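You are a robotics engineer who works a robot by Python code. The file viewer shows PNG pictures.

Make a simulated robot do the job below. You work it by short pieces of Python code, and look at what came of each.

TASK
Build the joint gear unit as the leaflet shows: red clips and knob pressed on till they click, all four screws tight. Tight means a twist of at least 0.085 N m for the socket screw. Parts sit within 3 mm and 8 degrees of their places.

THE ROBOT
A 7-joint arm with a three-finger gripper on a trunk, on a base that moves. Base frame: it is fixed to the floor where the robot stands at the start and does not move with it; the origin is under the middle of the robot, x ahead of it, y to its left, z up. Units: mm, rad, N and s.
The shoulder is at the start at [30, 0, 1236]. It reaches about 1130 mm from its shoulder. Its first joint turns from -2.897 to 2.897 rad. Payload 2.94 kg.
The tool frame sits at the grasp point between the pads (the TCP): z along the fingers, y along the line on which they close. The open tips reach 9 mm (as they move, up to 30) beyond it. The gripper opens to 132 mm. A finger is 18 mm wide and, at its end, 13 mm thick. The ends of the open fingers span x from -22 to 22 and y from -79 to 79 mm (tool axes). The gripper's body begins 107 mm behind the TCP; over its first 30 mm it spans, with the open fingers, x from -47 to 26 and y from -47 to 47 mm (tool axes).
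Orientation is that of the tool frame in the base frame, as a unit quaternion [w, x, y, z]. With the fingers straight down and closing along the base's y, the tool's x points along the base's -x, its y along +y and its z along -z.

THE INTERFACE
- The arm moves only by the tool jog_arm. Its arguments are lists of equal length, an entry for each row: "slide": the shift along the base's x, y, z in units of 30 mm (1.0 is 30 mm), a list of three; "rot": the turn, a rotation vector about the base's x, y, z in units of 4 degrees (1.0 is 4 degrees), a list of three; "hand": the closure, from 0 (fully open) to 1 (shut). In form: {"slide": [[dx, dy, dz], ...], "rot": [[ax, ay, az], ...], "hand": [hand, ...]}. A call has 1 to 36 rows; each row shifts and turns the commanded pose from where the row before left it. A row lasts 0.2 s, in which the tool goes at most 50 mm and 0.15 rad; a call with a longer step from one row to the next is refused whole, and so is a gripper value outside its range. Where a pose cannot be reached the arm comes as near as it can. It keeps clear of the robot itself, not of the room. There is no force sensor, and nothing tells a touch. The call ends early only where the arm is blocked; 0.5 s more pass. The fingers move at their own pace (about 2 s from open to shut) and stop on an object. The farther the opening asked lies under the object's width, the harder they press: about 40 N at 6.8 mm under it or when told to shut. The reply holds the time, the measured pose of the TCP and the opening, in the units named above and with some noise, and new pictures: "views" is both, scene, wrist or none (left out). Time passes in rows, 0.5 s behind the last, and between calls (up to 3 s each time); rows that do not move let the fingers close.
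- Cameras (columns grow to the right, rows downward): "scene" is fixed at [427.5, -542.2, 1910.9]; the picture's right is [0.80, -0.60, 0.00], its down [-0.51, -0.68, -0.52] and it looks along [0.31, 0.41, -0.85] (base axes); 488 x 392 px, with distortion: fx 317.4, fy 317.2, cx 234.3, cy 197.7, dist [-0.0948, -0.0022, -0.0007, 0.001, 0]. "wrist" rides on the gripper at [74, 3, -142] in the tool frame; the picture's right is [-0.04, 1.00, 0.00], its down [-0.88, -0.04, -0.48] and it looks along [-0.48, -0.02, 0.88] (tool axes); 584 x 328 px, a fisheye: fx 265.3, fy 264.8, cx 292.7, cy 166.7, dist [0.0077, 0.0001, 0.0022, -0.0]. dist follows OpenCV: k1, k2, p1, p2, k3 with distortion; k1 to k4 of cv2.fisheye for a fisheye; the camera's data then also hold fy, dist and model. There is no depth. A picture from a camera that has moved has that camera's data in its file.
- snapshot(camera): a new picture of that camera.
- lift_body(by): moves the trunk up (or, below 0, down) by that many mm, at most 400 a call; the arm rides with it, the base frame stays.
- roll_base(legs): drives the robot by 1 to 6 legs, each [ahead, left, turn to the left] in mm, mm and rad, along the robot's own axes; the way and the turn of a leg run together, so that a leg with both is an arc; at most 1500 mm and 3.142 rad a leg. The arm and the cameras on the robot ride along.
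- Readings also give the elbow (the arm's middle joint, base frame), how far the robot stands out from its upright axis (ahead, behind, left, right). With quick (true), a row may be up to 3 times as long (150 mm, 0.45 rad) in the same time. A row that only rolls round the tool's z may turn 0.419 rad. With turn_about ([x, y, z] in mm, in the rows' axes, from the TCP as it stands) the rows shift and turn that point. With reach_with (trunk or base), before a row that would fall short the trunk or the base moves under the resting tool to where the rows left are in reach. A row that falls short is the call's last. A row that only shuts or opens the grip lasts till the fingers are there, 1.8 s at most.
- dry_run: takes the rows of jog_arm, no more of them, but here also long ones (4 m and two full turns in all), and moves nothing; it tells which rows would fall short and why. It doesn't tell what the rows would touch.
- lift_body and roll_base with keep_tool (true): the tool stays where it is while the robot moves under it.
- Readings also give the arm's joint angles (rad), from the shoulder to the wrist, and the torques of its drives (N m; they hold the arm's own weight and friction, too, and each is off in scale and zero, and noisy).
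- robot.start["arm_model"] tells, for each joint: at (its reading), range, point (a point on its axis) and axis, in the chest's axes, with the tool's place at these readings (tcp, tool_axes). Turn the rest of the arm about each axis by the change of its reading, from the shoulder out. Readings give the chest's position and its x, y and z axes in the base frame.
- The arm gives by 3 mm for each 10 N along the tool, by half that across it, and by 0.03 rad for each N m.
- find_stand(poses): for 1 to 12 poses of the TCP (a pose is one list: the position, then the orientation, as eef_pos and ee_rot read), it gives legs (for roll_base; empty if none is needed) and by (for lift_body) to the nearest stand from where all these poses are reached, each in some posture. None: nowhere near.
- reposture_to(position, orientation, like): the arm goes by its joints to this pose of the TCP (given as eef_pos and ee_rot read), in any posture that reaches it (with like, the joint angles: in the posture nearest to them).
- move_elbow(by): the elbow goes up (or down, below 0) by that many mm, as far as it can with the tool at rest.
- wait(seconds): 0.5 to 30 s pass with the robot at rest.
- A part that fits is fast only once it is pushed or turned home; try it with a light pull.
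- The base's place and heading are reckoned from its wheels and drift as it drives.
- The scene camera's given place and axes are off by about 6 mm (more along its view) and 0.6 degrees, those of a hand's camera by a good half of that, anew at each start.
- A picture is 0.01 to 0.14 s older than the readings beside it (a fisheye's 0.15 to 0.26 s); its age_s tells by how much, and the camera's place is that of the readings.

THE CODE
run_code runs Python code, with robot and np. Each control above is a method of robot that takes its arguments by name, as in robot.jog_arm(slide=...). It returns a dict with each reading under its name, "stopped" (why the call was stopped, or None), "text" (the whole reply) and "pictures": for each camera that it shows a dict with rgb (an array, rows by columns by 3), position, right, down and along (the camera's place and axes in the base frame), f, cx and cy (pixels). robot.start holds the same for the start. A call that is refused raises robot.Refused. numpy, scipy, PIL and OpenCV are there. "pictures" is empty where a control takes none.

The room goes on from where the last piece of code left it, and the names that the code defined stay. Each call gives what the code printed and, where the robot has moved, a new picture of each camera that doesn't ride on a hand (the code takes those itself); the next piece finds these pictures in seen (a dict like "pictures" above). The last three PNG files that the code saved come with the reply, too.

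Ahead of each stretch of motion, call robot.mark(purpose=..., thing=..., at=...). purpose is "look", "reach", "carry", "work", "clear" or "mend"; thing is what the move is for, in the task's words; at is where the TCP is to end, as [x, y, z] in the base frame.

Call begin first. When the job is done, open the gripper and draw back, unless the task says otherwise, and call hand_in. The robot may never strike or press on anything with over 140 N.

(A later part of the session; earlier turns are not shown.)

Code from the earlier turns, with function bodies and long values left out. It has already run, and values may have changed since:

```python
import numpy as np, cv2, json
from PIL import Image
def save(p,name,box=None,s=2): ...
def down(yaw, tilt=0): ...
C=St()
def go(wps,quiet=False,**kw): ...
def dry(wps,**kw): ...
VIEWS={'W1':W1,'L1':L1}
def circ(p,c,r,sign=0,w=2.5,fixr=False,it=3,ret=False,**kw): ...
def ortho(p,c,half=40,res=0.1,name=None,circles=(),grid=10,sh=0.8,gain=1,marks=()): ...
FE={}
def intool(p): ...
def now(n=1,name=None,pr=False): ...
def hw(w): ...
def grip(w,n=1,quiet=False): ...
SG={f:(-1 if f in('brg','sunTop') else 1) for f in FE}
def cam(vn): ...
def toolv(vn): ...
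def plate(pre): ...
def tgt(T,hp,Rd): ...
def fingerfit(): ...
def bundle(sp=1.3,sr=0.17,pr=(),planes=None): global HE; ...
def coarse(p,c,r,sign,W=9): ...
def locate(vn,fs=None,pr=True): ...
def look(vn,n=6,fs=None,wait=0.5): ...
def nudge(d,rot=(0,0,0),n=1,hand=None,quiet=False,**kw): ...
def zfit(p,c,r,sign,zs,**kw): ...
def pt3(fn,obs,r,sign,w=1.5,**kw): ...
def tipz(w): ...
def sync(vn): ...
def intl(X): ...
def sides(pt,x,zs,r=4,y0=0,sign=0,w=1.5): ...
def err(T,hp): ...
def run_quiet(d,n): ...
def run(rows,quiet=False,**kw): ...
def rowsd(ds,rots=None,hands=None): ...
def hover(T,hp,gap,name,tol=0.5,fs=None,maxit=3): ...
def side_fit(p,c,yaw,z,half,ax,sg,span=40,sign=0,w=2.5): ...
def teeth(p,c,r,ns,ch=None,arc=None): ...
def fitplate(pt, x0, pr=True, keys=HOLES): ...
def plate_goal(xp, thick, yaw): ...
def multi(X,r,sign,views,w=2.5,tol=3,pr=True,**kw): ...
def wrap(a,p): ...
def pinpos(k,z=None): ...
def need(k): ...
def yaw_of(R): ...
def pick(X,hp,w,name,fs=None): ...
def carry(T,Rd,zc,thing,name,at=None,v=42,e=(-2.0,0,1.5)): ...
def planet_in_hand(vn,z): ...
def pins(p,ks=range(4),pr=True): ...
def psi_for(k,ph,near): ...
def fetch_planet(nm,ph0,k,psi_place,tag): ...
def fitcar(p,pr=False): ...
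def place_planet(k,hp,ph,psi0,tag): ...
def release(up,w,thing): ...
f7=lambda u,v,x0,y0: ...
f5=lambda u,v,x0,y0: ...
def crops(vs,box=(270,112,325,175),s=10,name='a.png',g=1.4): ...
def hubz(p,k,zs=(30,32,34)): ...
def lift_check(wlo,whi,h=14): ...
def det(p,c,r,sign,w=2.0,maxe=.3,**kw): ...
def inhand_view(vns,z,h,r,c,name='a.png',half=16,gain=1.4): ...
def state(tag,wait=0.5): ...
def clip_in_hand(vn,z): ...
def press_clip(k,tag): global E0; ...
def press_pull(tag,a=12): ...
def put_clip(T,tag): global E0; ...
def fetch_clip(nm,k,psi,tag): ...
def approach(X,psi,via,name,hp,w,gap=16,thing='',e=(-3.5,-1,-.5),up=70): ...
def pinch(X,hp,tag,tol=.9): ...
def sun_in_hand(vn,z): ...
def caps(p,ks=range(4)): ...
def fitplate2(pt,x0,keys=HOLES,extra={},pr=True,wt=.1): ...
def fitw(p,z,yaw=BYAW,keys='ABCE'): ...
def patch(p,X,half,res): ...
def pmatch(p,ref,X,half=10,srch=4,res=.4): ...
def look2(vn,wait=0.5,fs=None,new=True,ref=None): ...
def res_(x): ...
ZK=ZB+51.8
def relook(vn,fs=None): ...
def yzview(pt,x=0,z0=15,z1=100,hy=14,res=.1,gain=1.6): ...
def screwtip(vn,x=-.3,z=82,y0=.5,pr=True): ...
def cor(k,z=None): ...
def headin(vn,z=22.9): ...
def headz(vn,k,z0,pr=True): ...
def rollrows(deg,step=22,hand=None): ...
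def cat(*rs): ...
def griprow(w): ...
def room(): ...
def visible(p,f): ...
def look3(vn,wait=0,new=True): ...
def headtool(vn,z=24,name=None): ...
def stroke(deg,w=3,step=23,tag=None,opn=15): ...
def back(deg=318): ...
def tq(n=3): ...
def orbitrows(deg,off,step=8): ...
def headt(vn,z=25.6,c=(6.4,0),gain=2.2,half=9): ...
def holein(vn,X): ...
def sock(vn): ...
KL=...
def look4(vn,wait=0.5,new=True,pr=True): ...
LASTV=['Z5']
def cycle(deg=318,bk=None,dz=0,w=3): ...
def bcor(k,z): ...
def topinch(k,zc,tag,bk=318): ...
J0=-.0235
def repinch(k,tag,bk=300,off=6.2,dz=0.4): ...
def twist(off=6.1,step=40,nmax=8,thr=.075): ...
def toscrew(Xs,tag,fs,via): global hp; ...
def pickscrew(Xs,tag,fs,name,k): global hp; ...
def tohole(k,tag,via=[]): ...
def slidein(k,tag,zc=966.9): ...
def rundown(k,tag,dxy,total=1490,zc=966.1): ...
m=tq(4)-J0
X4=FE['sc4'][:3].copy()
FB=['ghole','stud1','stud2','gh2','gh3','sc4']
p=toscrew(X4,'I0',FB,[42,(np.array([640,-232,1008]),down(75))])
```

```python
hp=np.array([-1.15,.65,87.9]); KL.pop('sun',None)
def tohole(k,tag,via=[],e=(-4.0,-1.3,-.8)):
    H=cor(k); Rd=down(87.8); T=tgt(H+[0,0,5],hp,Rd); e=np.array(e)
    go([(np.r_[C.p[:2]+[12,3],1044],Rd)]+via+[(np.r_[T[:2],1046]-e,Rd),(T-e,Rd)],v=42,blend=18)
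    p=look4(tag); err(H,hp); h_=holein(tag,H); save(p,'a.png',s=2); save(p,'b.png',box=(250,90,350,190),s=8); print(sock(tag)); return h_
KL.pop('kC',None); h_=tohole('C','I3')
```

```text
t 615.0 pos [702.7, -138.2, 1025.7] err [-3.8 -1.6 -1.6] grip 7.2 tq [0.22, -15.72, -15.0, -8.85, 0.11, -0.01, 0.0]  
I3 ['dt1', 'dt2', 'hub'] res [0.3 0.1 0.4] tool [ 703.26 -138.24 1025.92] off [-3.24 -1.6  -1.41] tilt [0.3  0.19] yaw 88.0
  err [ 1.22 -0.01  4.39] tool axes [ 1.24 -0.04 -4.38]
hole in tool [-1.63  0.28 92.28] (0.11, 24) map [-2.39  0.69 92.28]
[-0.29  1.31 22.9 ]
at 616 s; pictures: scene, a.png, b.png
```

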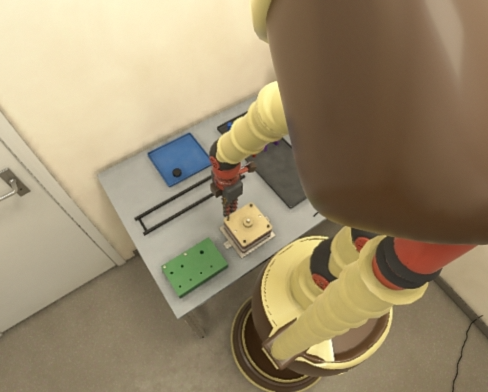

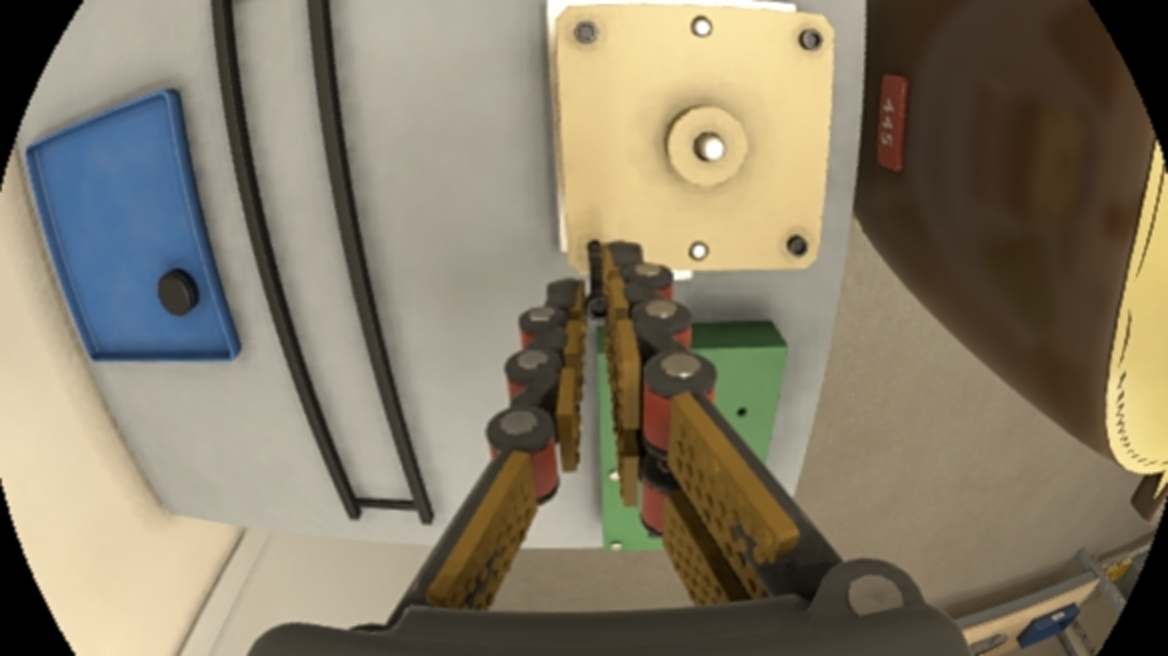

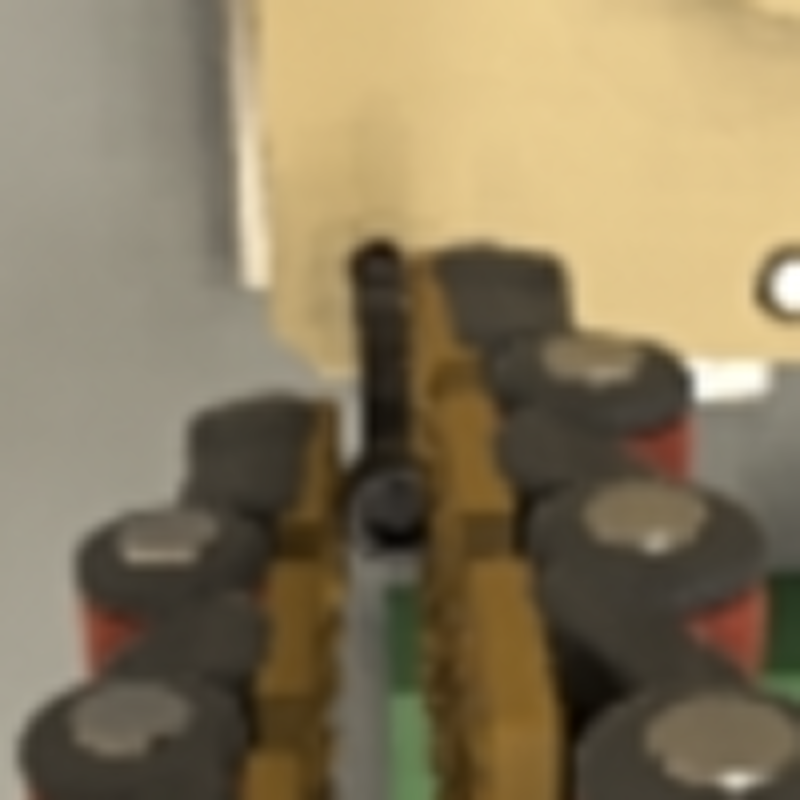

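```python
d=C.Ra@np.r_[h_[:2]-hp[:2],0]; print(d); E0=C.e[2]
run(rowsd([[d[0]-.2,d[1],-2.5],[0,0,-3.5],[0,0,-4]]))
p=look4('I4'); err(cor('C'),hp); f_=(C.e[2]-E0)/.3; print('force',f_,sock('I3'),sock('I4')); save(p,'a.png',box=(250,90,350,190),s=8)
assert f_<7 and np.abs(sock('I3')-sock('I4')).max()<.7
S=slidein('C','I5',zc=966.4)
```

```text
[-0.4713973   0.38327578 -0.0011538 ]
t 616.6 pos [701.4, -136.5, 1016.2] err [-4.4 -0.3 -1.1] grip 7.2 tq [-0.59, -14.96, -14.69, -8.92, 0.01, 0.02, -0.03]  
I4 ['dt1', 'dt2', 'hub'] res [0.2 0.1 0.4] tool [ 701.93 -137.1  1016.53] off [-3.9  -0.85 -0.79] tilt [0.24 0.36] yaw 88.1
  err [-0.2   1.38 -5.  ] tool axes [-0.27 -1.34  5.01]
force 2.045062347754083 [-0.29  1.31 22.9 ] [-0.16  1.33 22.9 ]
t 617.9 pos [702.2, -137.8, 1009.5] err [-3.6 -1.6  0.2] grip 7.2 tq [0.24, -15.78, -14.78, -8.96, 0.07, -0.1, -0.06]  
[-0.58883189 -1.31892756]
t 619.3 pos [702.0, -136.4, 966.2] err [-3.2  1.2 -0.2] grip 7.2 tq [-1.07, -16.6, -13.56, -5.38, 0.02, 0.55, -0.06]  
I5 ['dt1', 'dt2', 'hub'] res [0.3 0.1 0.8] tool [ 701.76 -137.06  966.07] off [-3.48  0.5  -0.33] tilt [0.29 0.39] yaw 88.1
hole in tool [-0.52  2.09 32.43] [-0.06  1.25 22.9 ] [249.98148602 -90.01166962]
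at 620 s; pictures: scene, a.png, b.png
```

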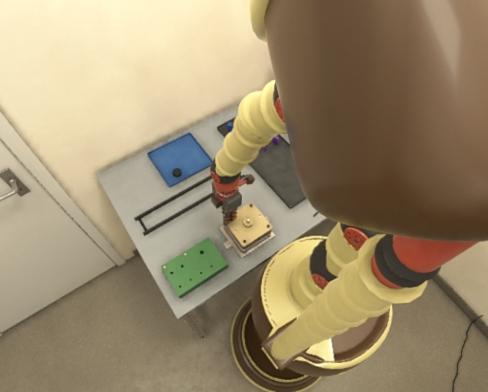

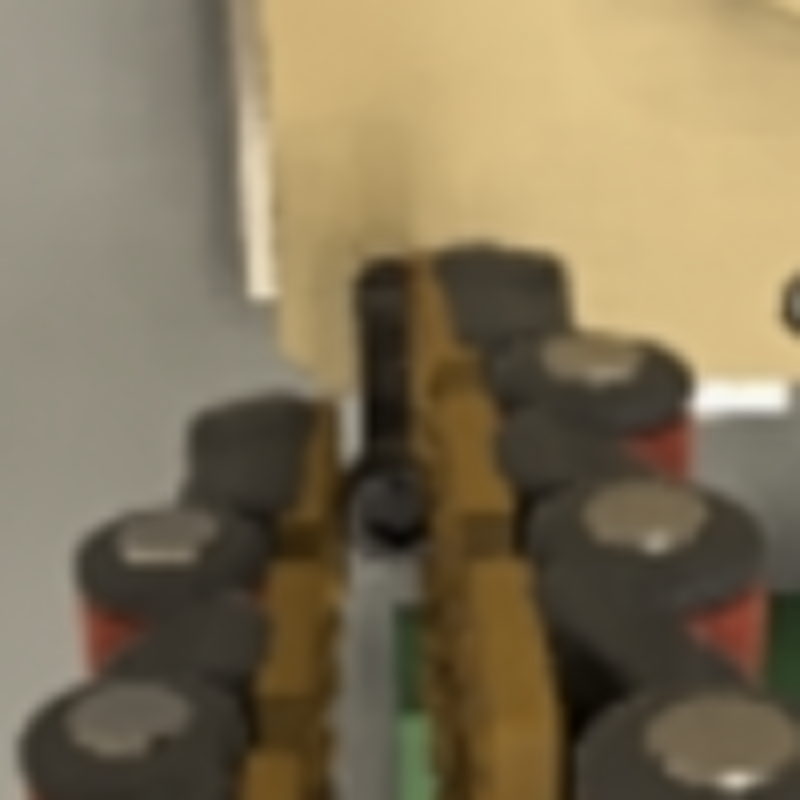

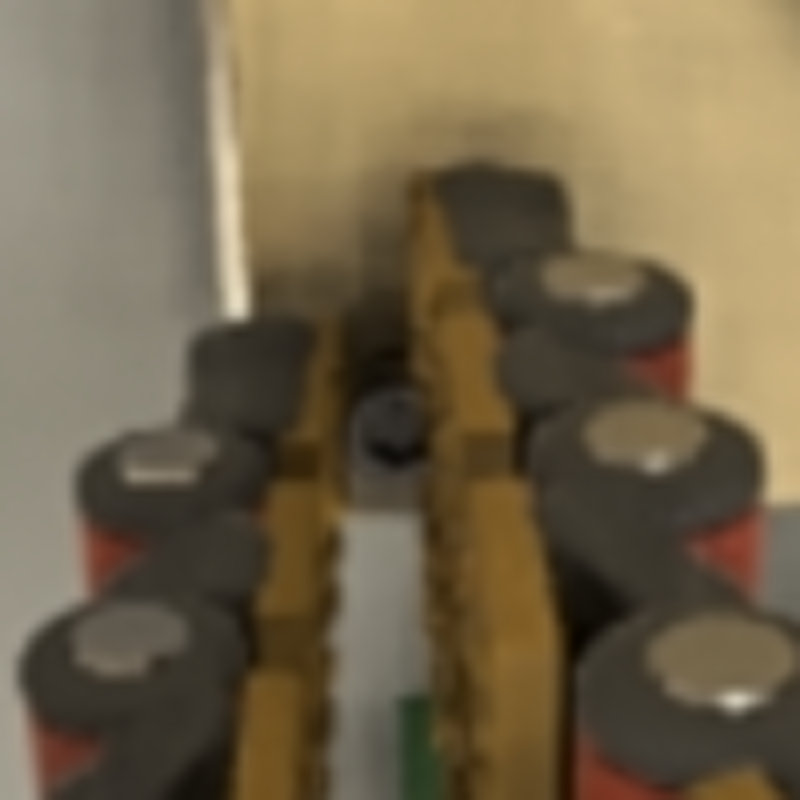

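```python
rundown('C','C',[-.3,-.2],total=1480,zc=966.0)
run(griprow(17),quiet=True); p=look4('C5')
assert C.last['grip_width']>14
x_=topinch('C',965.5,'C6',bk=min(318,-room()[1]-8))
```

```text
t 623.2 pos [700.0, -139.3, 965.1] err [-4.9 -1.5 -0.9] grip 7.2 tq [1.9, -17.5, -15.43, -8.07, -0.44, -0.3, -0.02]  
C1 [] res None tool [ 701.01 -139.18  964.19] off [-3.93 -1.41 -1.81] tilt [-0.18 -0.25] yaw -150.2
   hole in tool [ 0.13  0.56 30.56]
stroke 318 t 632.6 grip 6.8 -> 5.6 tq [2.26, -19.53, -16.86, -8.06, -0.46, -0.17, 0.0] z 965.2 room [  10. -330.]
C2 [] res None tool [ 699.18 -139.97  963.88] off [-5.76 -2.21 -2.12] tilt [-0.31 -0.23] yaw -150.6
   hole in tool [-0.11  2.6  30.24]
stroke 318 t 641.7 grip 8.0 -> 5.2 tq [1.8, -17.18, -15.67, -7.6, -0.66, 0.05, -0.12] z 966.0 room [  10. -330.]
C3 [] res None tool [ 700.82 -139.06  964.39] off [-4.12 -1.29 -1.61] tilt [-0.22 -0.1 ] yaw -150.3
   hole in tool [-0.14  0.65 30.76]
stroke 318 t 650.7 grip 6.0 -> 4.9 tq [1.57, -17.44, -16.25, -8.81, -0.52, -0.3, -0.08] z 965.3 room [  10. -330.]
C4 [] res None tool [ 701.33 -139.3   965.12] off [-3.61 -1.54 -0.88] tilt [ 0.07 -0.32] yaw -150.1
   hole in tool [ 0.5   0.25 31.49]
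stroke 288.0185139844218 t 659.6 grip 5.2 -> 4.9 tq [2.27, -17.57, -16.37, -8.18, -0.56, -0.27, 0.16] z 966.3 room [  10. -330.]
total 1480.0
C5 [] res None tool [ 700.71 -139.34  965.53] off [-4.23 -1.58 -0.47] tilt [-0.11 -0.42] yaw -150.4
C6a ['dt1', 'dt2'] res [0.1 0.1] tool [ 701.73 -138.81  964.21] off [-3.21 -1.04 -1.79] tilt [-0.    0.03] yaw 167.8
C6b ['dt1', 'dt2'] res [0. 0.] tool [ 700.58 -144.78  964.73] off [-2.65 -0.75 -0.77] tilt [-0.17  0.05] yaw 167.7
head in tool [ 5.88 -0.43 26.11] [-0.79, -16.47, -14.77, -7.41, 0.04, 0.1, 0.04]
at 666 s; pictures: scene, a.png, b.png
```

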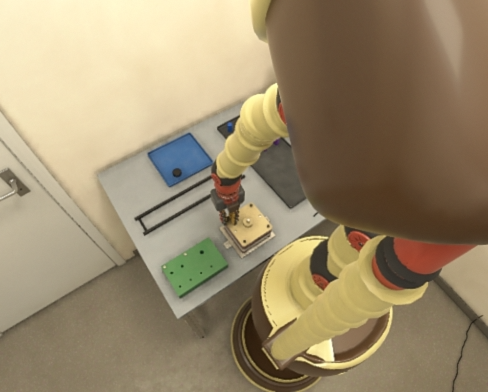

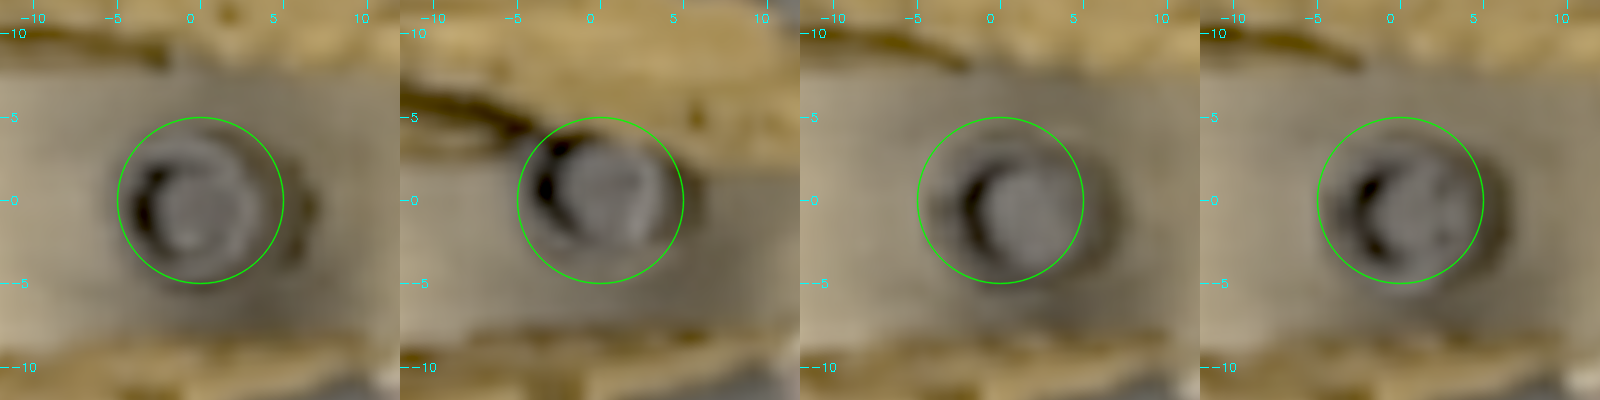

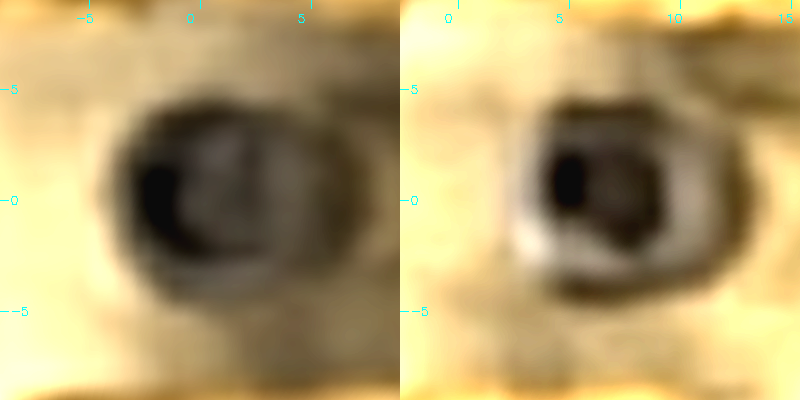

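```python
grip(0)
print(twist(off=6.3,step=24,nmax=13)); p=look4('C7',wait=0); save(p,'a.png',box=(250,100,350,200),s=8)
```

```text
t 667.3 pos [700.6, -144.0, 963.9] err [-2.6  0.  -1.6] grip 9.7 tq [-1.48, -17.15, -15.28, -7.41, 0.15, -0.06, -0.01]  
24 grip 9.0 j7 [0.17 0.03 0.07 0.1 ] tq [0.14, -17.41, -15.8, -7.51, 0.24, 0.17] z 965.1
(24, np.float64(0.096))
C7 ['dt1', 'hub'] res [0.3 0.3] tool [ 698.13 -144.41  964.4 ] off [-2.71 -1.45 -1.1 ] tilt [-0.04  0.19] yaw 144.6
at 670 s; pictures: scene, a.png
```

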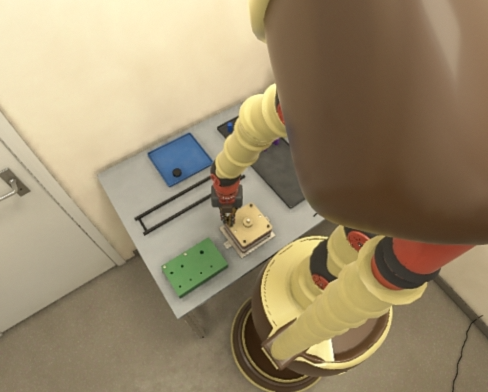

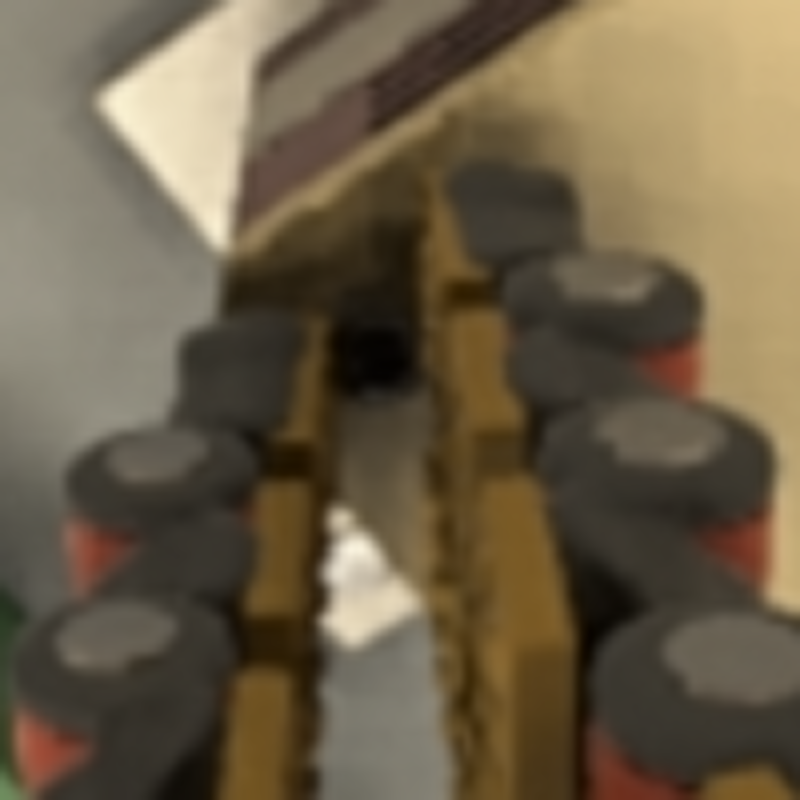

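```python
wmin=9.0
for i in range(8):
    r=run(orbitrows(10,[6.2,0]),quiet=True); w=r['grip_width']; j=[r['joint torques'][6]]+[robot.wait(seconds=.5)['joint torques'][6] for _ in range(2)]
    print(w,np.round(np.array(j)-J0,2),r['joint torques'][:6]); wmin=min(wmin,w)
    if w>wmin+.3 or w<7.6: break
m=tq(3)-J0; print(m); p=look4('C8',wait=0); save(p,'a.png',box=(250,100,350,200),s=8)
```

```text
9.0 [0.23 0.18 0.2 ] [-0.02, -16.96, -15.23, -7.05, 0.27, 0.3]
9.3 [0.22 0.17 0.15] [-2.05, -17.53, -15.22, -6.58, 0.75, 0.42]
9.7 [0.17 0.08 0.18] [-2.39, -17.23, -15.05, -7.22, 0.46, 0.16]
   j7 [0.08 0.12 0.08] mean [ -2.65 -17.21 -15.59  -7.39   0.67   0.15   0.09]
0.11683333333333334
C8 ['dt1', 'dt2', 'hub'] res [0.3 0.1 0.7] tool [ 697.46 -140.64  964.68] off [-1.37 -0.19 -0.82] tilt [0.18 0.65] yaw 114.2
at 677 s; pictures: scene, a.png
```

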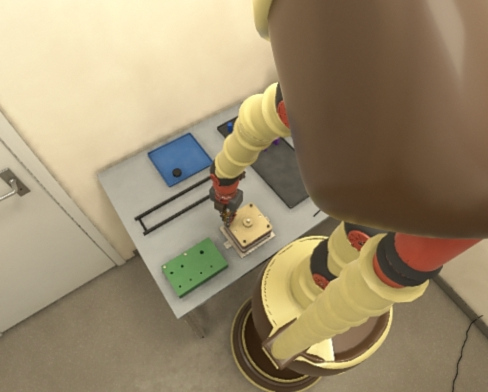

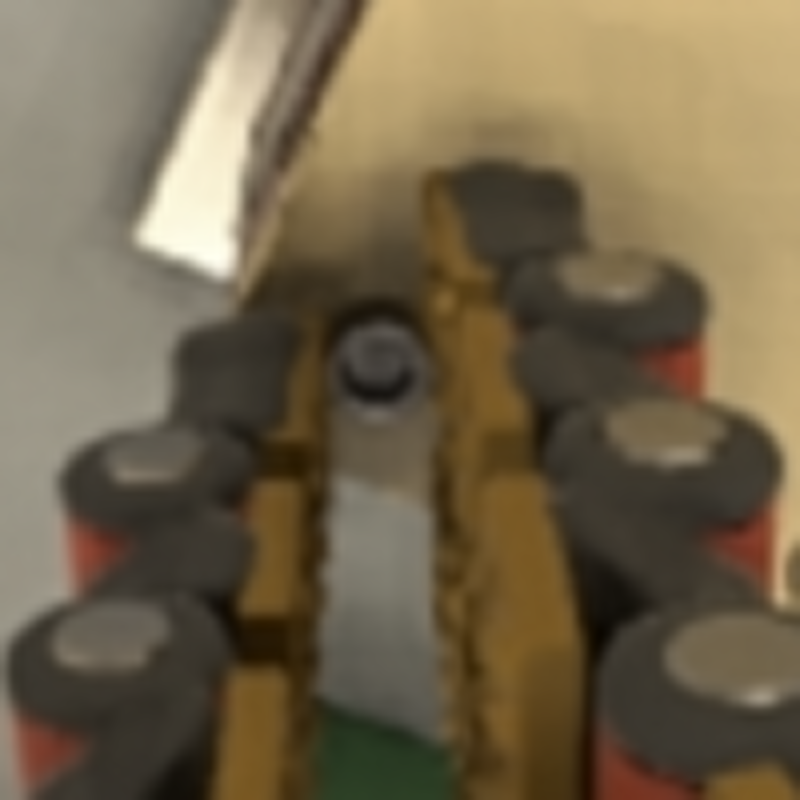

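```python
robot.mark(purpose='clear',thing='socket screw',at=[C.P[0],C.P[1],1000])
run(griprow(20),quiet=True)
XK=np.array([682.8,179.3,878.0]); hp=np.array([0,0.2,18.5]); Rd=down(-2); T=tgt(XK,hp,Rd); e=np.array([-3.5,-.9,-.7]); P0=C.p.copy()
robot.mark(purpose='reach',thing='knob',at=list(T))
wps=[(P0+[0,4,32],C.R),(np.array([692,20,1000]),down(55)),(T-e+[0,-4,75],Rd),(T-e+[0,0,24],Rd)]
dry(wps,v=42,w=.145,blend=30,hand=hw(50))
go(wps,v=42,w=.145,blend=30,hand=hw(50),hspan=(.15,1))
robot.wait(seconds=.5); p=now(6,'K0',pr=True); save(p,'a.png',s=2)
pt=intool(VIEWS['K0']); x_=intl(XK); print(x_.round(2)); c_=circ(pt,x_,17,1,w=4,arc=[(70,290)]); print(c_)
ortho(pt,x_,half=30,res=.08,name='b.png',gain=1.5,circles=[(*c_[0][:2],c_[1])])
```

```text
18 every row is in reach
t 682.2 pos [682.6, 179.0, 921.7] err [-3.9 -1.2  0.5] grip 50.3 tq [-0.29, -36.41, -20.68, -10.87, 0.07, 0.0, -0.05]  
tool [683.08 179.3  920.91] off [-3.42 -0.89 -0.29] [-0.34 -0.39 -0.  ]
[-0.23  0.58 42.91]
(array([-1.69248164,  2.06815474, 42.90606999]), np.float64(17.615554465952286), 0.32, 30)
at 683 s; pictures: scene, a.png, b.png
```

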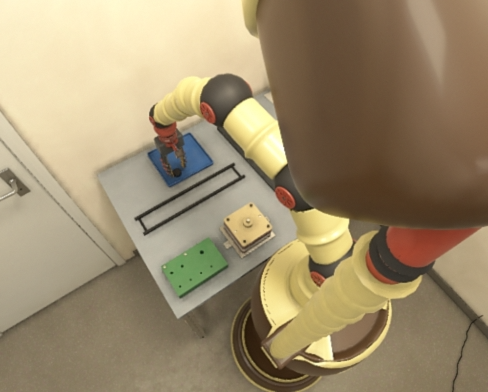

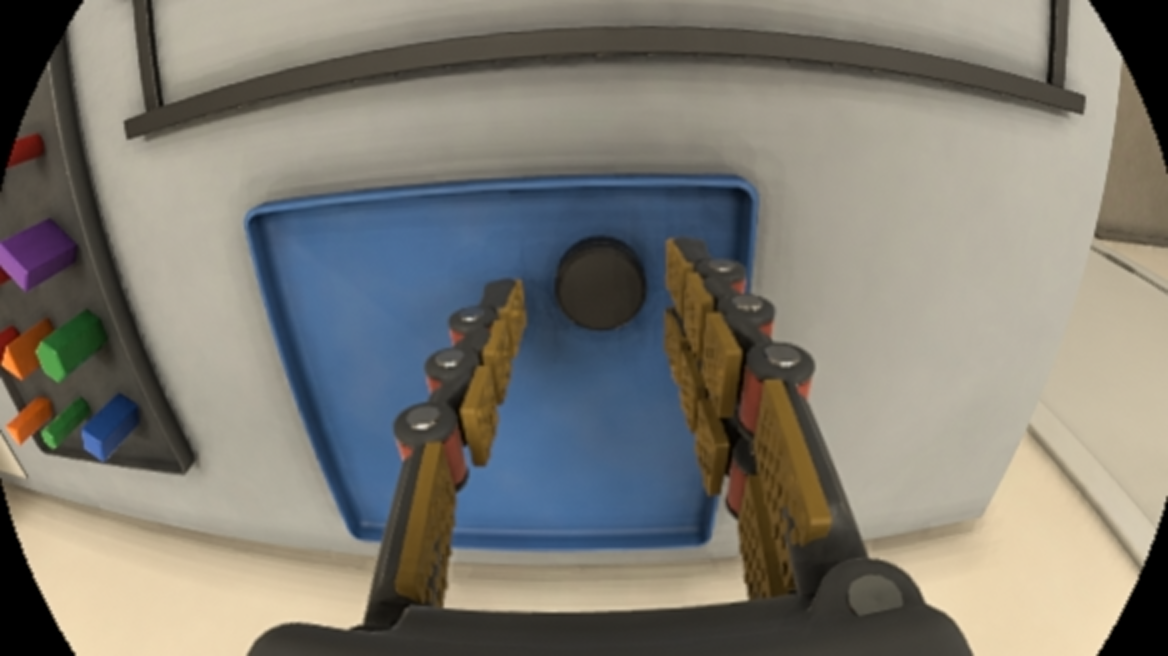

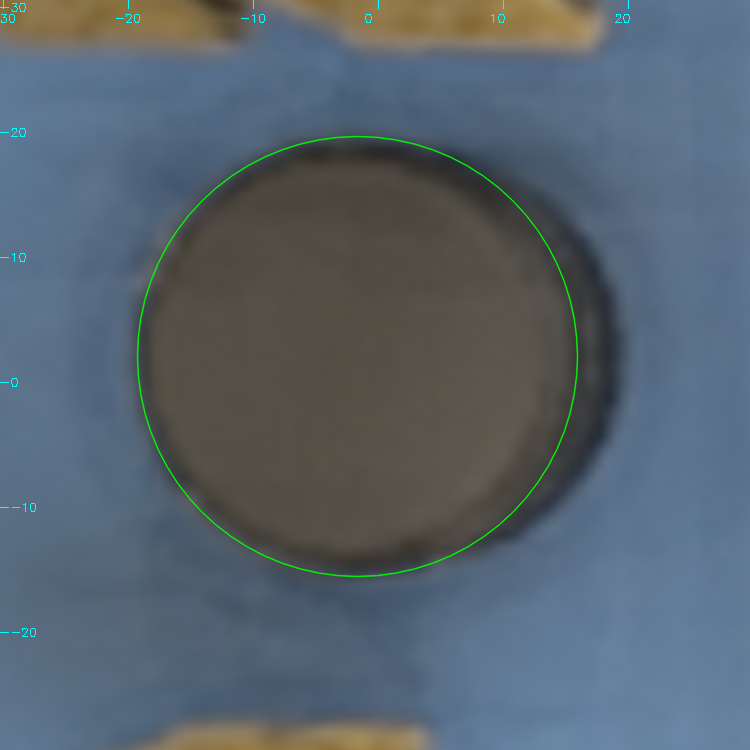

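```python
d=C.Ra@np.array([-1.9,1.8,24.0])
run(rowsd([[d[0],d[1],d[2]*.6],[0,0,d[2]*.4]],rots=[[.3,.35,0],[0,0,0]]))
grip(0); p=now(6,'K1',pr=True); pt=intool(VIEWS['K1']); c_=circ(pt,[0,0,18.7],17,1,w=3,arc=[(120,240)],fixr=True); print(c_)
save(p,'a.png',box=(220,70,380,230),s=5)
```

```text
t 683.6 pos [681.4, 181.3, 897.3] err [-3.5 -0.7  0.1] grip 50.3 tq [-0.1, -36.21, -20.86, -11.04, 0.1, -0.04, -0.09]  
t 685.0 pos [681.6, 181.4, 897.1] err [-3.3 -0.6 -0.1] grip 34.8 tq [-0.67, -34.57, -20.03, -10.58, 0.06, -0.02, 0.0]  
tool [681.15 180.57 897.59] off [-3.78 -1.44  0.41] [-0.21  0.04 -0.01]
(array([ 0.18734688, -0.07132419, 18.7       ]), 17, 0.48, 16)
at 685 s; pictures: scene, a.png
```

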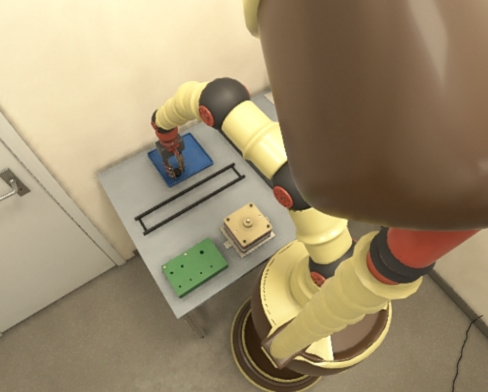

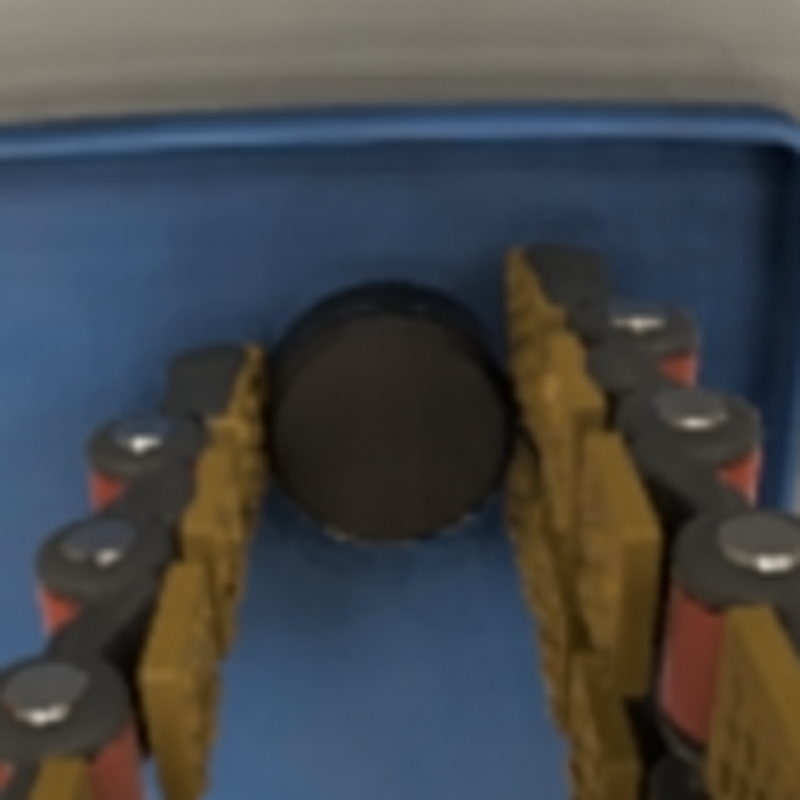

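```python
KL['sun']=(np.array([748.8,-190.2,958.8]),4.15,-1); sunL=KL.pop('sun')
vs=['Z3','Z4','Z5','E5','E6a','E8','G3','G5','B5','B6a','I3','I4','I5']
print(multi([748.8,-189.8,958.8],4.15,-1,vs,w=3,maxe=.6))
print(multi([748.8,-189.2,ZK+13.8],16.8,0,vs,w=3,maxe=.6))
for v in ['I3','I4','I5']:
    p_=cam(v); print(v,circ(p_,[748.8,-189.8,958.8],4.15,-1,w=3),circ(p_,[748.8,-189.2,ZK+13.8],16.8,0)[0].round(2))
ims=[ortho(cam(v),[748.8,-189.5,958.8],half=20,res=.1,gain=1,circles=[(748.8,-189.5,5)],grid=5) for v in ['I3','I5','E5']]
Image.fromarray(np.hstack(ims)).save('b.png')
```

```text
[ 749.06 -189.33  958.08] ['Z3', 'Z4', 'Z5', 'E5', 'E6a', 'E8', 'G3', 'G5', 'B5', 'B6a', 'I3', 'I4', 'I5'] [0.93 1.19 1.27 1.09 0.5  0.25 0.49 0.52 0.15 0.41 0.58 0.97 0.28]
[ 749.06481564 -189.32621675  958.08036032]
[ 748.84 -189.1   947.  ] ['Z3', 'Z4', 'Z5', 'E5', 'E6a', 'E8', 'G3', 'G5', 'B5', 'B6a', 'I3', 'I4', 'I5'] [0.12 0.16 0.33 0.29 0.15 0.25 0.45 0.12 0.15 0.13 0.19 0.17 0.42]
[ 748.83613577 -189.09581083  946.99730577]
I3 (array([ 749.43617343, -188.75559808,  958.8       ]), np.float64(3.96574064624858), 0.42, 48) [ 748.87 -188.82  947.43]
I4 (array([ 749.48226526, -188.45992896,  958.8       ]), np.float64(4.366385991764752), 0.27, 48) [ 748.86 -188.89  947.43]
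I5 (array([ 749.30034254, -188.9507787 ,  958.8       ]), np.float64(3.9327719005436412), 0.18, 48) [ 748.9  -188.7   947.43]
at 685 s; pictures: b.png
```

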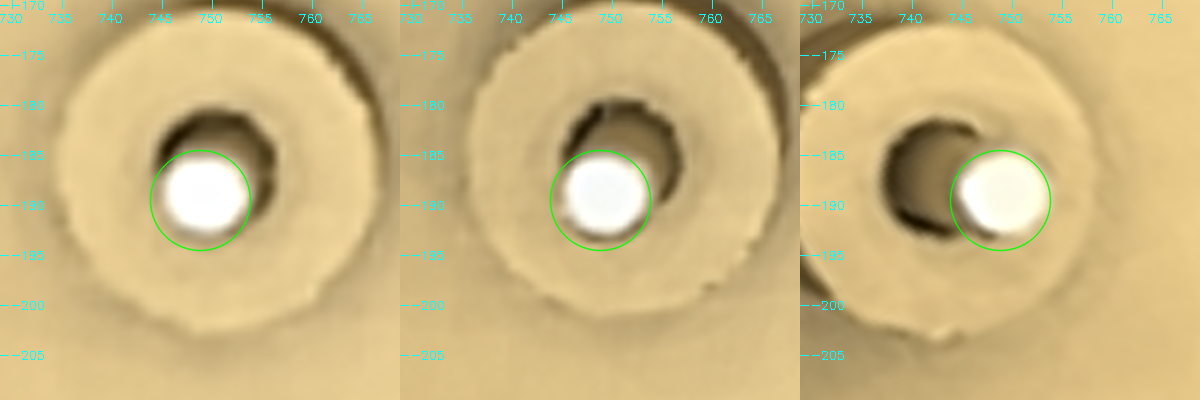

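```python
SUNTOP=np.array([749.1,-189.2,958.1]); hp=np.array([.25,.3,33.8]); Rd=down(87.8); T=tgt(SUNTOP+[0,0,6],hp,Rd); e=np.array([-3.9,-1.2,-.7])
robot.mark(purpose='carry',thing='knob',at=list(T-[0,0,16]))
lift_check(33,36.5)
go([(np.r_[C.p[:2]+[4,-20],985],C.R),(np.array([745,-110,1016]),down(75)),(np.r_[T[:2],1016]-e,Rd),(T-e,Rd)],v=42,w=.145,blend=22)
p=look2('K2',fs=['dt1','dt2','ghole','stud1','stud2']); err(SUNTOP,hp)
p=look4('K2',new=False); LASTV[0]='K2'; p=look4('K2',new=False); err(SUNTOP,hp)
save(p,'a.png',s=2); save(p,'b.png',box=(220,70,380,230),s=5)
```

```text
t 686.1 pos [681.8, 181.6, 910.9] err [-3.1 -0.4 -0.3] grip 34.8 tq [-0.16, -35.55, -21.18, -11.65, 0.13, 0.13, -0.08]  
t 690.2 pos [749.3, -186.7, 997.3] err [-3.5  1.  -1.3] grip 34.8 tq [-0.91, -13.08, -14.08, -7.49, -0.03, 0.11, 0.0]  
K2 2 ['lug', 'bN', 'bS', 'trayc'] res [0.57 0.24 0.18 0.02 0.24 0.17] dv [-0.03 -0.18 -0.11 -0.16  0.2  -0.11]
tool [ 748.41 -187.84  998.42] off [-4.36 -0.15 -0.18] tilt [-0.02 -0.25] yaw 87.56
  err [-0.47  0.9   6.52] tool axes [-0.51 -0.85 -6.52]
K2 ['dt1', 'dt2'] res [0.1 0.1] tool [ 748.99 -187.33  997.03] off [-4.36 -0.15 -0.18] tilt [ 0.17 -0.01] yaw 87.8
K2 ['dt1', 'dt2'] res [0.1 0.1] tool [ 748.99 -187.33  997.03] off [-3.78  0.36 -1.57] tilt [ 0.17 -0.01] yaw 87.8
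  err [0.22 1.56 5.14] tool axes [ 0.18 -1.57 -5.13]
at 691 s; pictures: scene, a.png, b.png
```

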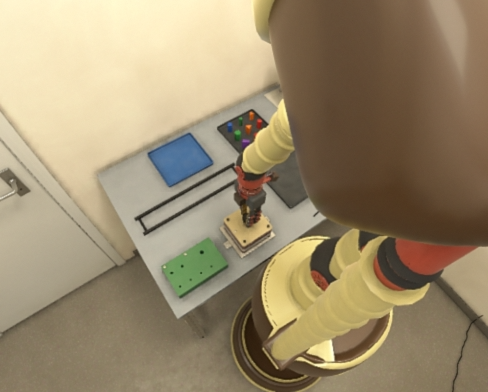

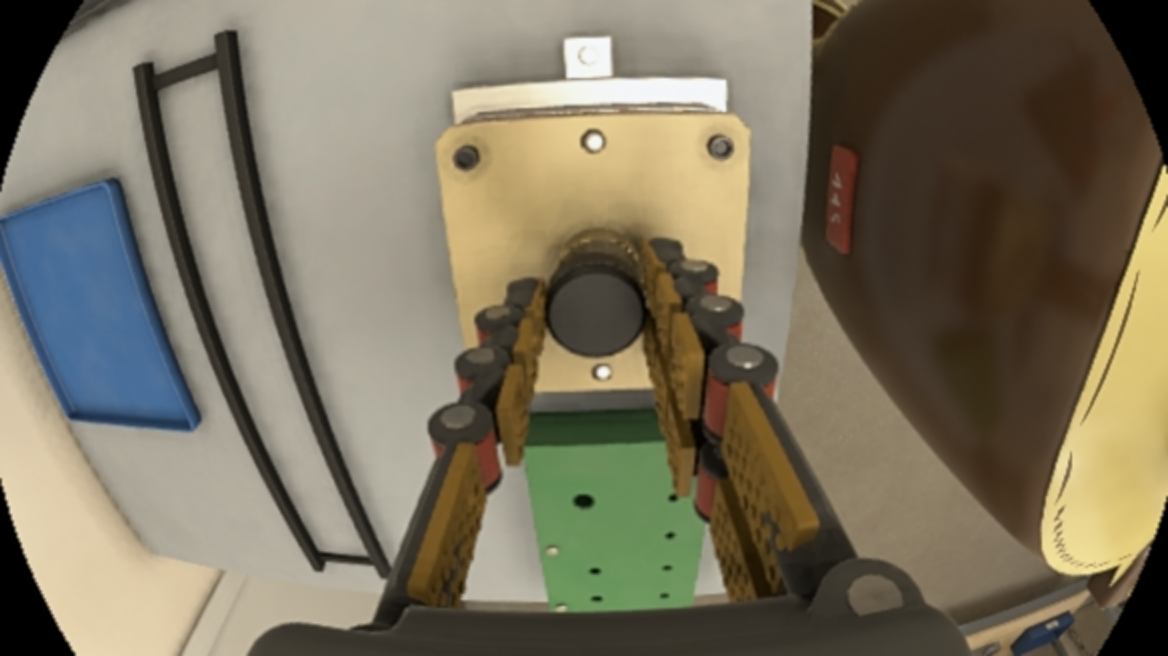

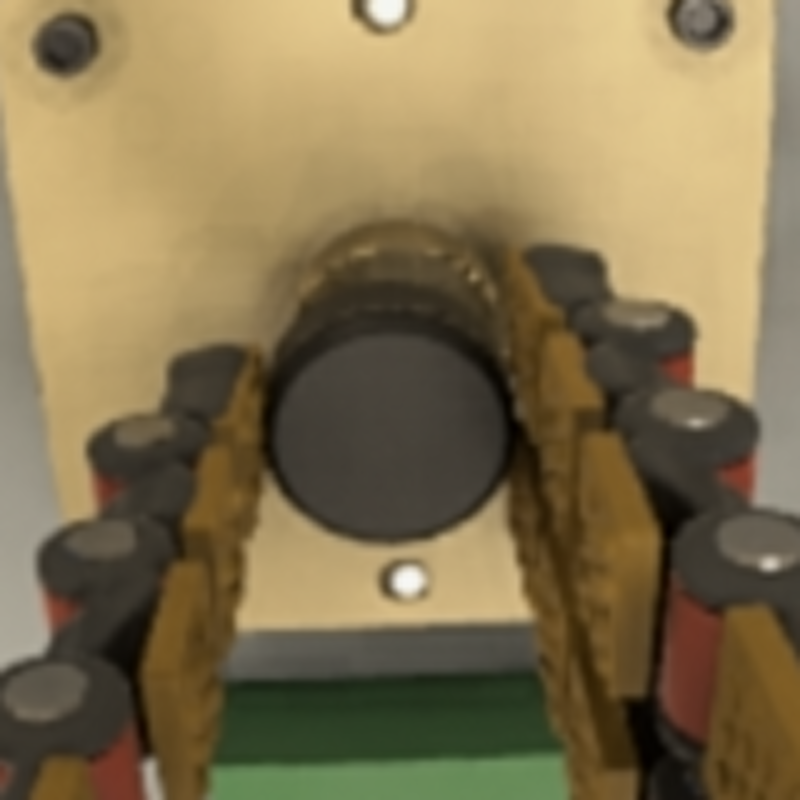

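```python
def ktop(vn): return circ(intool(VIEWS[vn]),[.5,.2,17.5],17.7,1,w=3,arc=[(130,230)],fixr=True)[0].round(2)
def kstate(vn):
    p=look2(vn,fs=['dt1','dt2','ghole','stud1','stud2']); P1=C.P.copy(); d1=C.P+C.Ra@hp-SUNTOP
    LASTV[0]=vn; p=look4(vn,new=False,pr=False); d2=C.P+C.Ra@hp-SUNTOP
    print('  err',d1.round(2),d2.round(2),'z off',round((P1[2]+C.P[2])/2-C.p[2],2),'knob top',ktop(vn),C.last['joint torques']); return p,(d1+d2)/2
run(rowsd([[0,-1.4,-3.2]]),quiet=True); p,d=kstate('K3'); print(ktop('K2')); save(p,'b.png',box=(220,70,380,230),s=5)
```

```text
K3 2 ['lug', 'bN', 'bS', 'trayc'] res [0.36 0.25 0.03 0.11 0.35 0.24] dv [ 0.52  0.69  0.18 -0.04  0.13  0.03]
tool [ 748.49 -189.89  996.08] off [-4.27 -0.8   0.68] tilt [-0.01 -0.26] yaw 87.56
  err [-0.37 -1.15  4.18] [ 0.57 -0.47  2.51] z off -0.16 knob top [ 1.14 -0.12 17.5 ] [-0.23, -12.84, -14.07, -7.49, 0.03, 0.04, -0.1]
[ 1.15 -0.11 17.5 ]
at 692 s; pictures: scene, b.png
```

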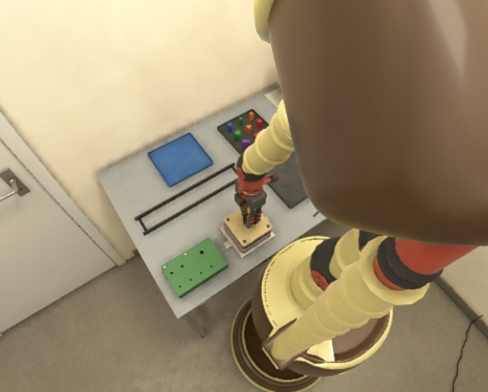

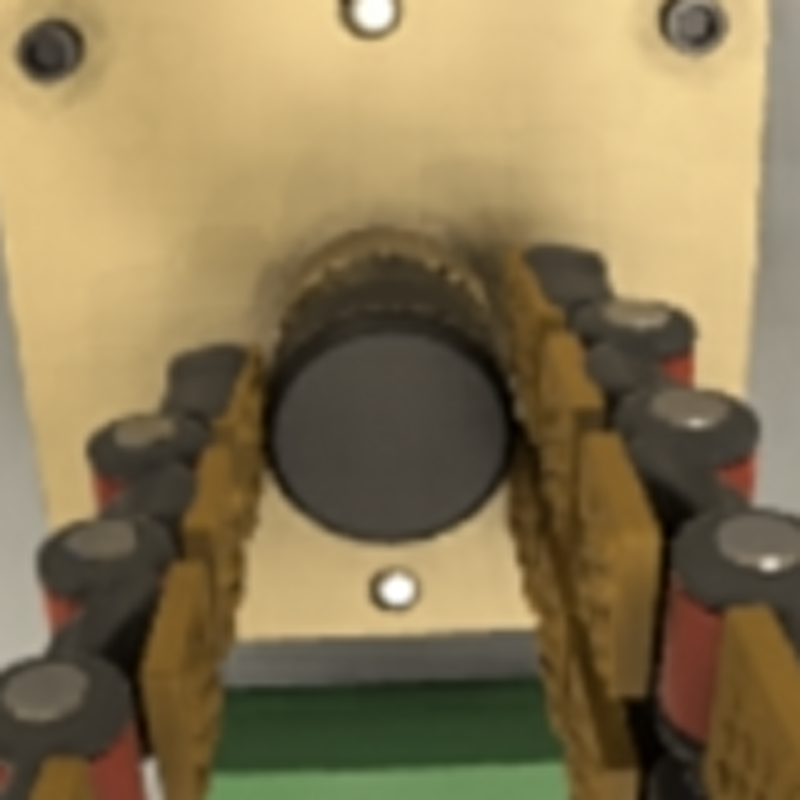

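```python
hp=np.array([.25,0,33.8])
run(rowsd([[-.2,.1,-3],[0,0,-2.2],[0,0,-1.8]]),quiet=True); p,d=kstate('K4'); save(p,'b.png',box=(220,70,380,230),s=5)
```

```text
K4 2 ['lug', 'bN', 'bS', 'trayc'] res [0.62 0.14 0.17 0.14 0.17 0.08] dv [ 0.02 -0.18  0.77 -0.05  0.14 -0.01]
tool [ 749.   -190.54  988.47] off [-3.56 -1.55  0.07] tilt [ 0.07 -0.18] yaw 87.54
  err [ 0.19 -1.45 -3.43] [ 0.98 -0.65 -5.11] z off -0.77 knob top [ 1.13 -0.1  17.5 ] [0.02, -13.27, -13.95, -7.38, 0.08, 0.09, -0.01]
at 694 s; pictures: scene, b.png
```

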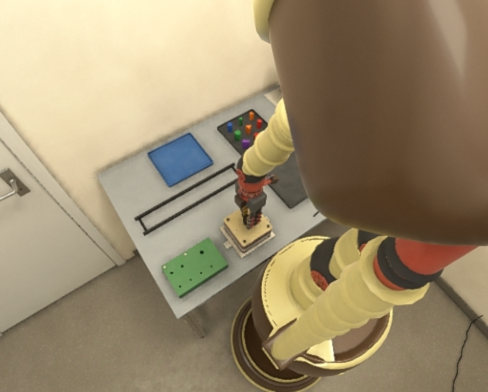

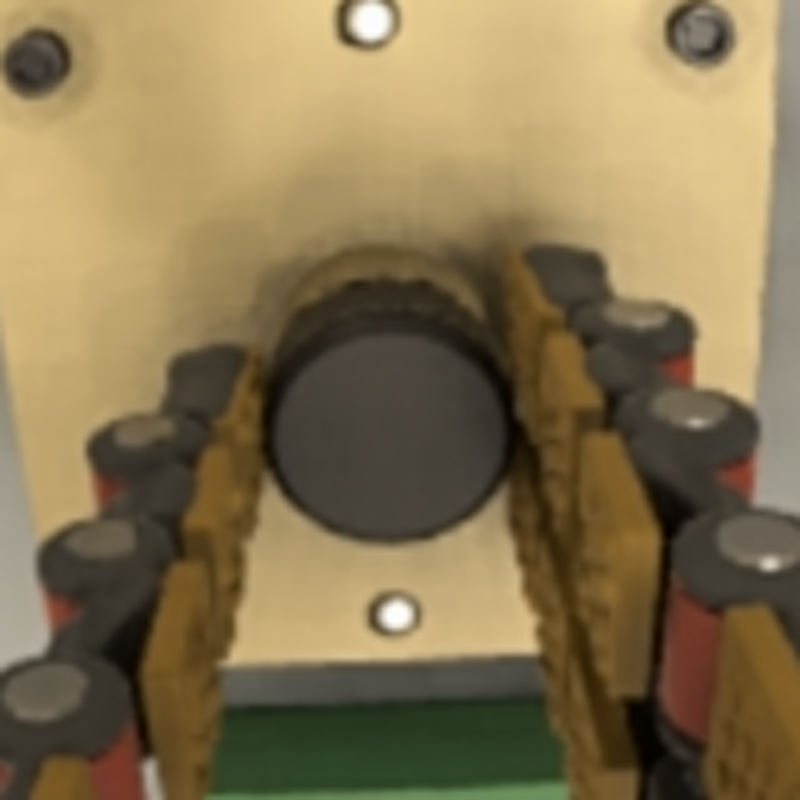

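```python
run(rowsd([[-.4,.6,-2.5],[0,0,-2.5]]),quiet=True); p,d=kstate('K5')
run(rowsd([[0,0,-1.5],[0,0,-1.5]]),quiet=True); p,d=kstate('K6'); save(p,'b.png',box=(220,70,380,230),s=5)
```

```text
K5 2 ['lug', 'bN', 'bS', 'trayc'] res [0.69 0.24 0.19 0.14 0.11 0.06] dv [ 0.19 -1.33 -0.17 -0.1  -0.   -0.05]
tool [ 748.82 -189.61  985.58] off [-3.34 -1.22  2.18] tilt [ 0.17 -0.29] yaw 87.58
  err [ 0.08 -0.59 -6.31] [ 1.12  0.25 -7.66] z off 1.51 knob top [ 1.12 -0.12 17.5 ] [-0.99, -11.59, -13.07, -6.89, 0.07, 0.06, 0.0]
K6 2 ['lug', 'bN', 'bS', 'trayc'] res [0.7  0.26 0.18 0.16 0.14 0.08] dv [ 0.27 -1.39 -0.27 -0.09  0.02 -0.04]
tool [ 748.66 -189.57  985.45] off [-3.5  -1.18  5.05] tilt [ 0.2  -0.29] yaw 87.59
  err [-0.07 -0.55 -6.45] [ 0.86  0.33 -7.86] z off 4.34 knob top [ 1.14 -0.1  17.5 ] [-1.4, -8.9, -10.05, -5.76, 0.15, -0.22, -0.02]
at 696 s; pictures: scene, b.png
```

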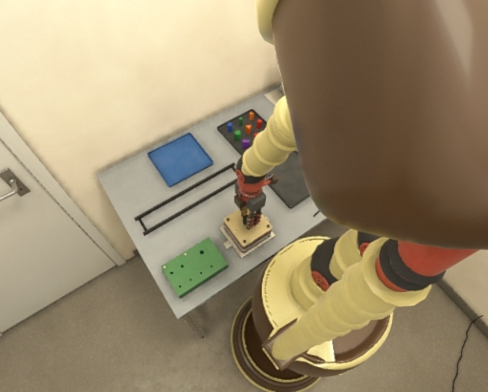

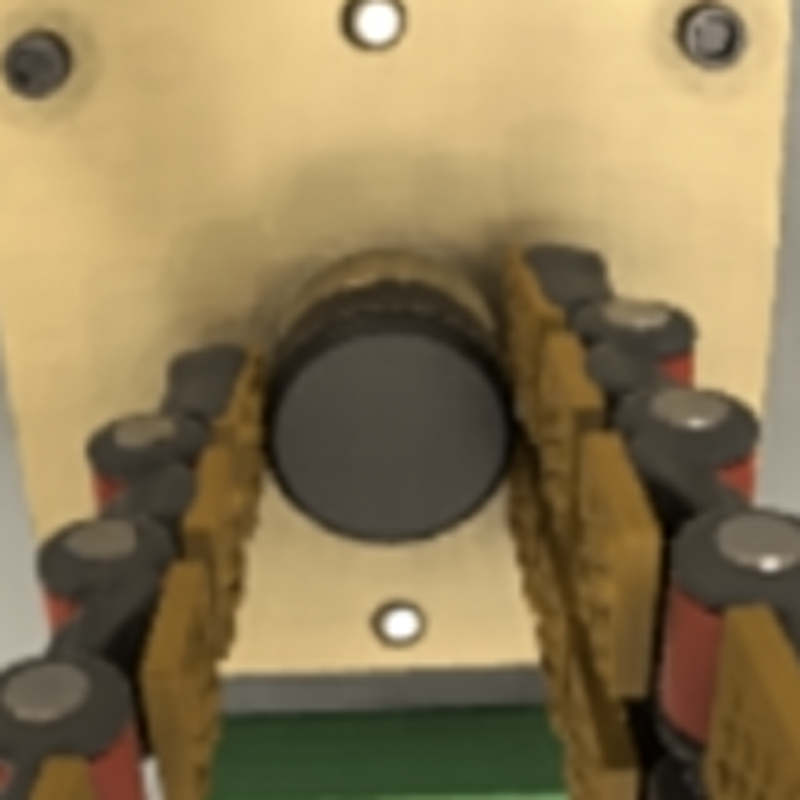

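```python
robot.mark(purpose='work',thing='knob',at=[749,-189.3,982])
z0=d[2]
for i in range(3):
    run(rowsd([[0,0,-1.5],[0,0,-1.5]]),quiet=True); p,d=kstate('K7_%d'%i)
    if d[2]<z0-1.2: break
save(p,'b.png',box=(220,70,380,230),s=5)
```

```text
K7_0 1 ['lug', 'bN', 'bS', 'trayc'] res [0.16 0.16 0.12 0.19 0.14] dv [ 1.22  1.09  0.03 -0.28  0.26 -0.07]
tool [ 749.34 -188.86  985.95] off [-2.82 -0.47  8.55] tilt [-0.19 -0.57] yaw 87.57
  err [ 0.38 -0.01 -5.95] [ 1.09  0.61 -7.76] z off 7.65 knob top [ 1.13 -0.14 17.5 ] [-0.09, -7.53, -8.34, -4.78, 0.02, -0.98, 0.02]
K7_1 2 ['lug', 'bN', 'bS', 'trayc'] res [0.78 0.19 0.02 0.03 0.09 0.17] dv [ 0.19  0.65  0.07 -0.06 -0.02  0.01]
tool [ 748.44 -188.88  985.07] off [-3.72 -0.49 10.67] tilt [-0.02 -0.28] yaw 87.56
  err [-0.42  0.14 -6.83] [ 0.6   0.98 -8.16] z off 10.01 knob top [ 1.11 -0.11 17.5 ] [-0.08, -5.06, -6.32, -4.35, -0.02, -1.38, 0.02]
K7_2 1 ['lug', 'bN', 'bS', 'trayc'] res [0.13 0.13 0.15 0.13 0.14] dv [-0.07  0.88  0.36 -0.14  0.2  -0.07]
tool [ 749.08 -188.63  984.36] off [-3.08 -0.24 12.96] tilt [-0.39 -0.3 ] yaw 87.59
  err [ 0.    0.38 -7.54] [ 0.48  0.98 -9.6 ] z off 11.93 knob top [ 0.47 -0.14 17.5 ] [-0.09, -3.18, -5.05, -3.59, 0.18, -1.21, -0.03]
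at 699 s; pictures: scene, b.png
```

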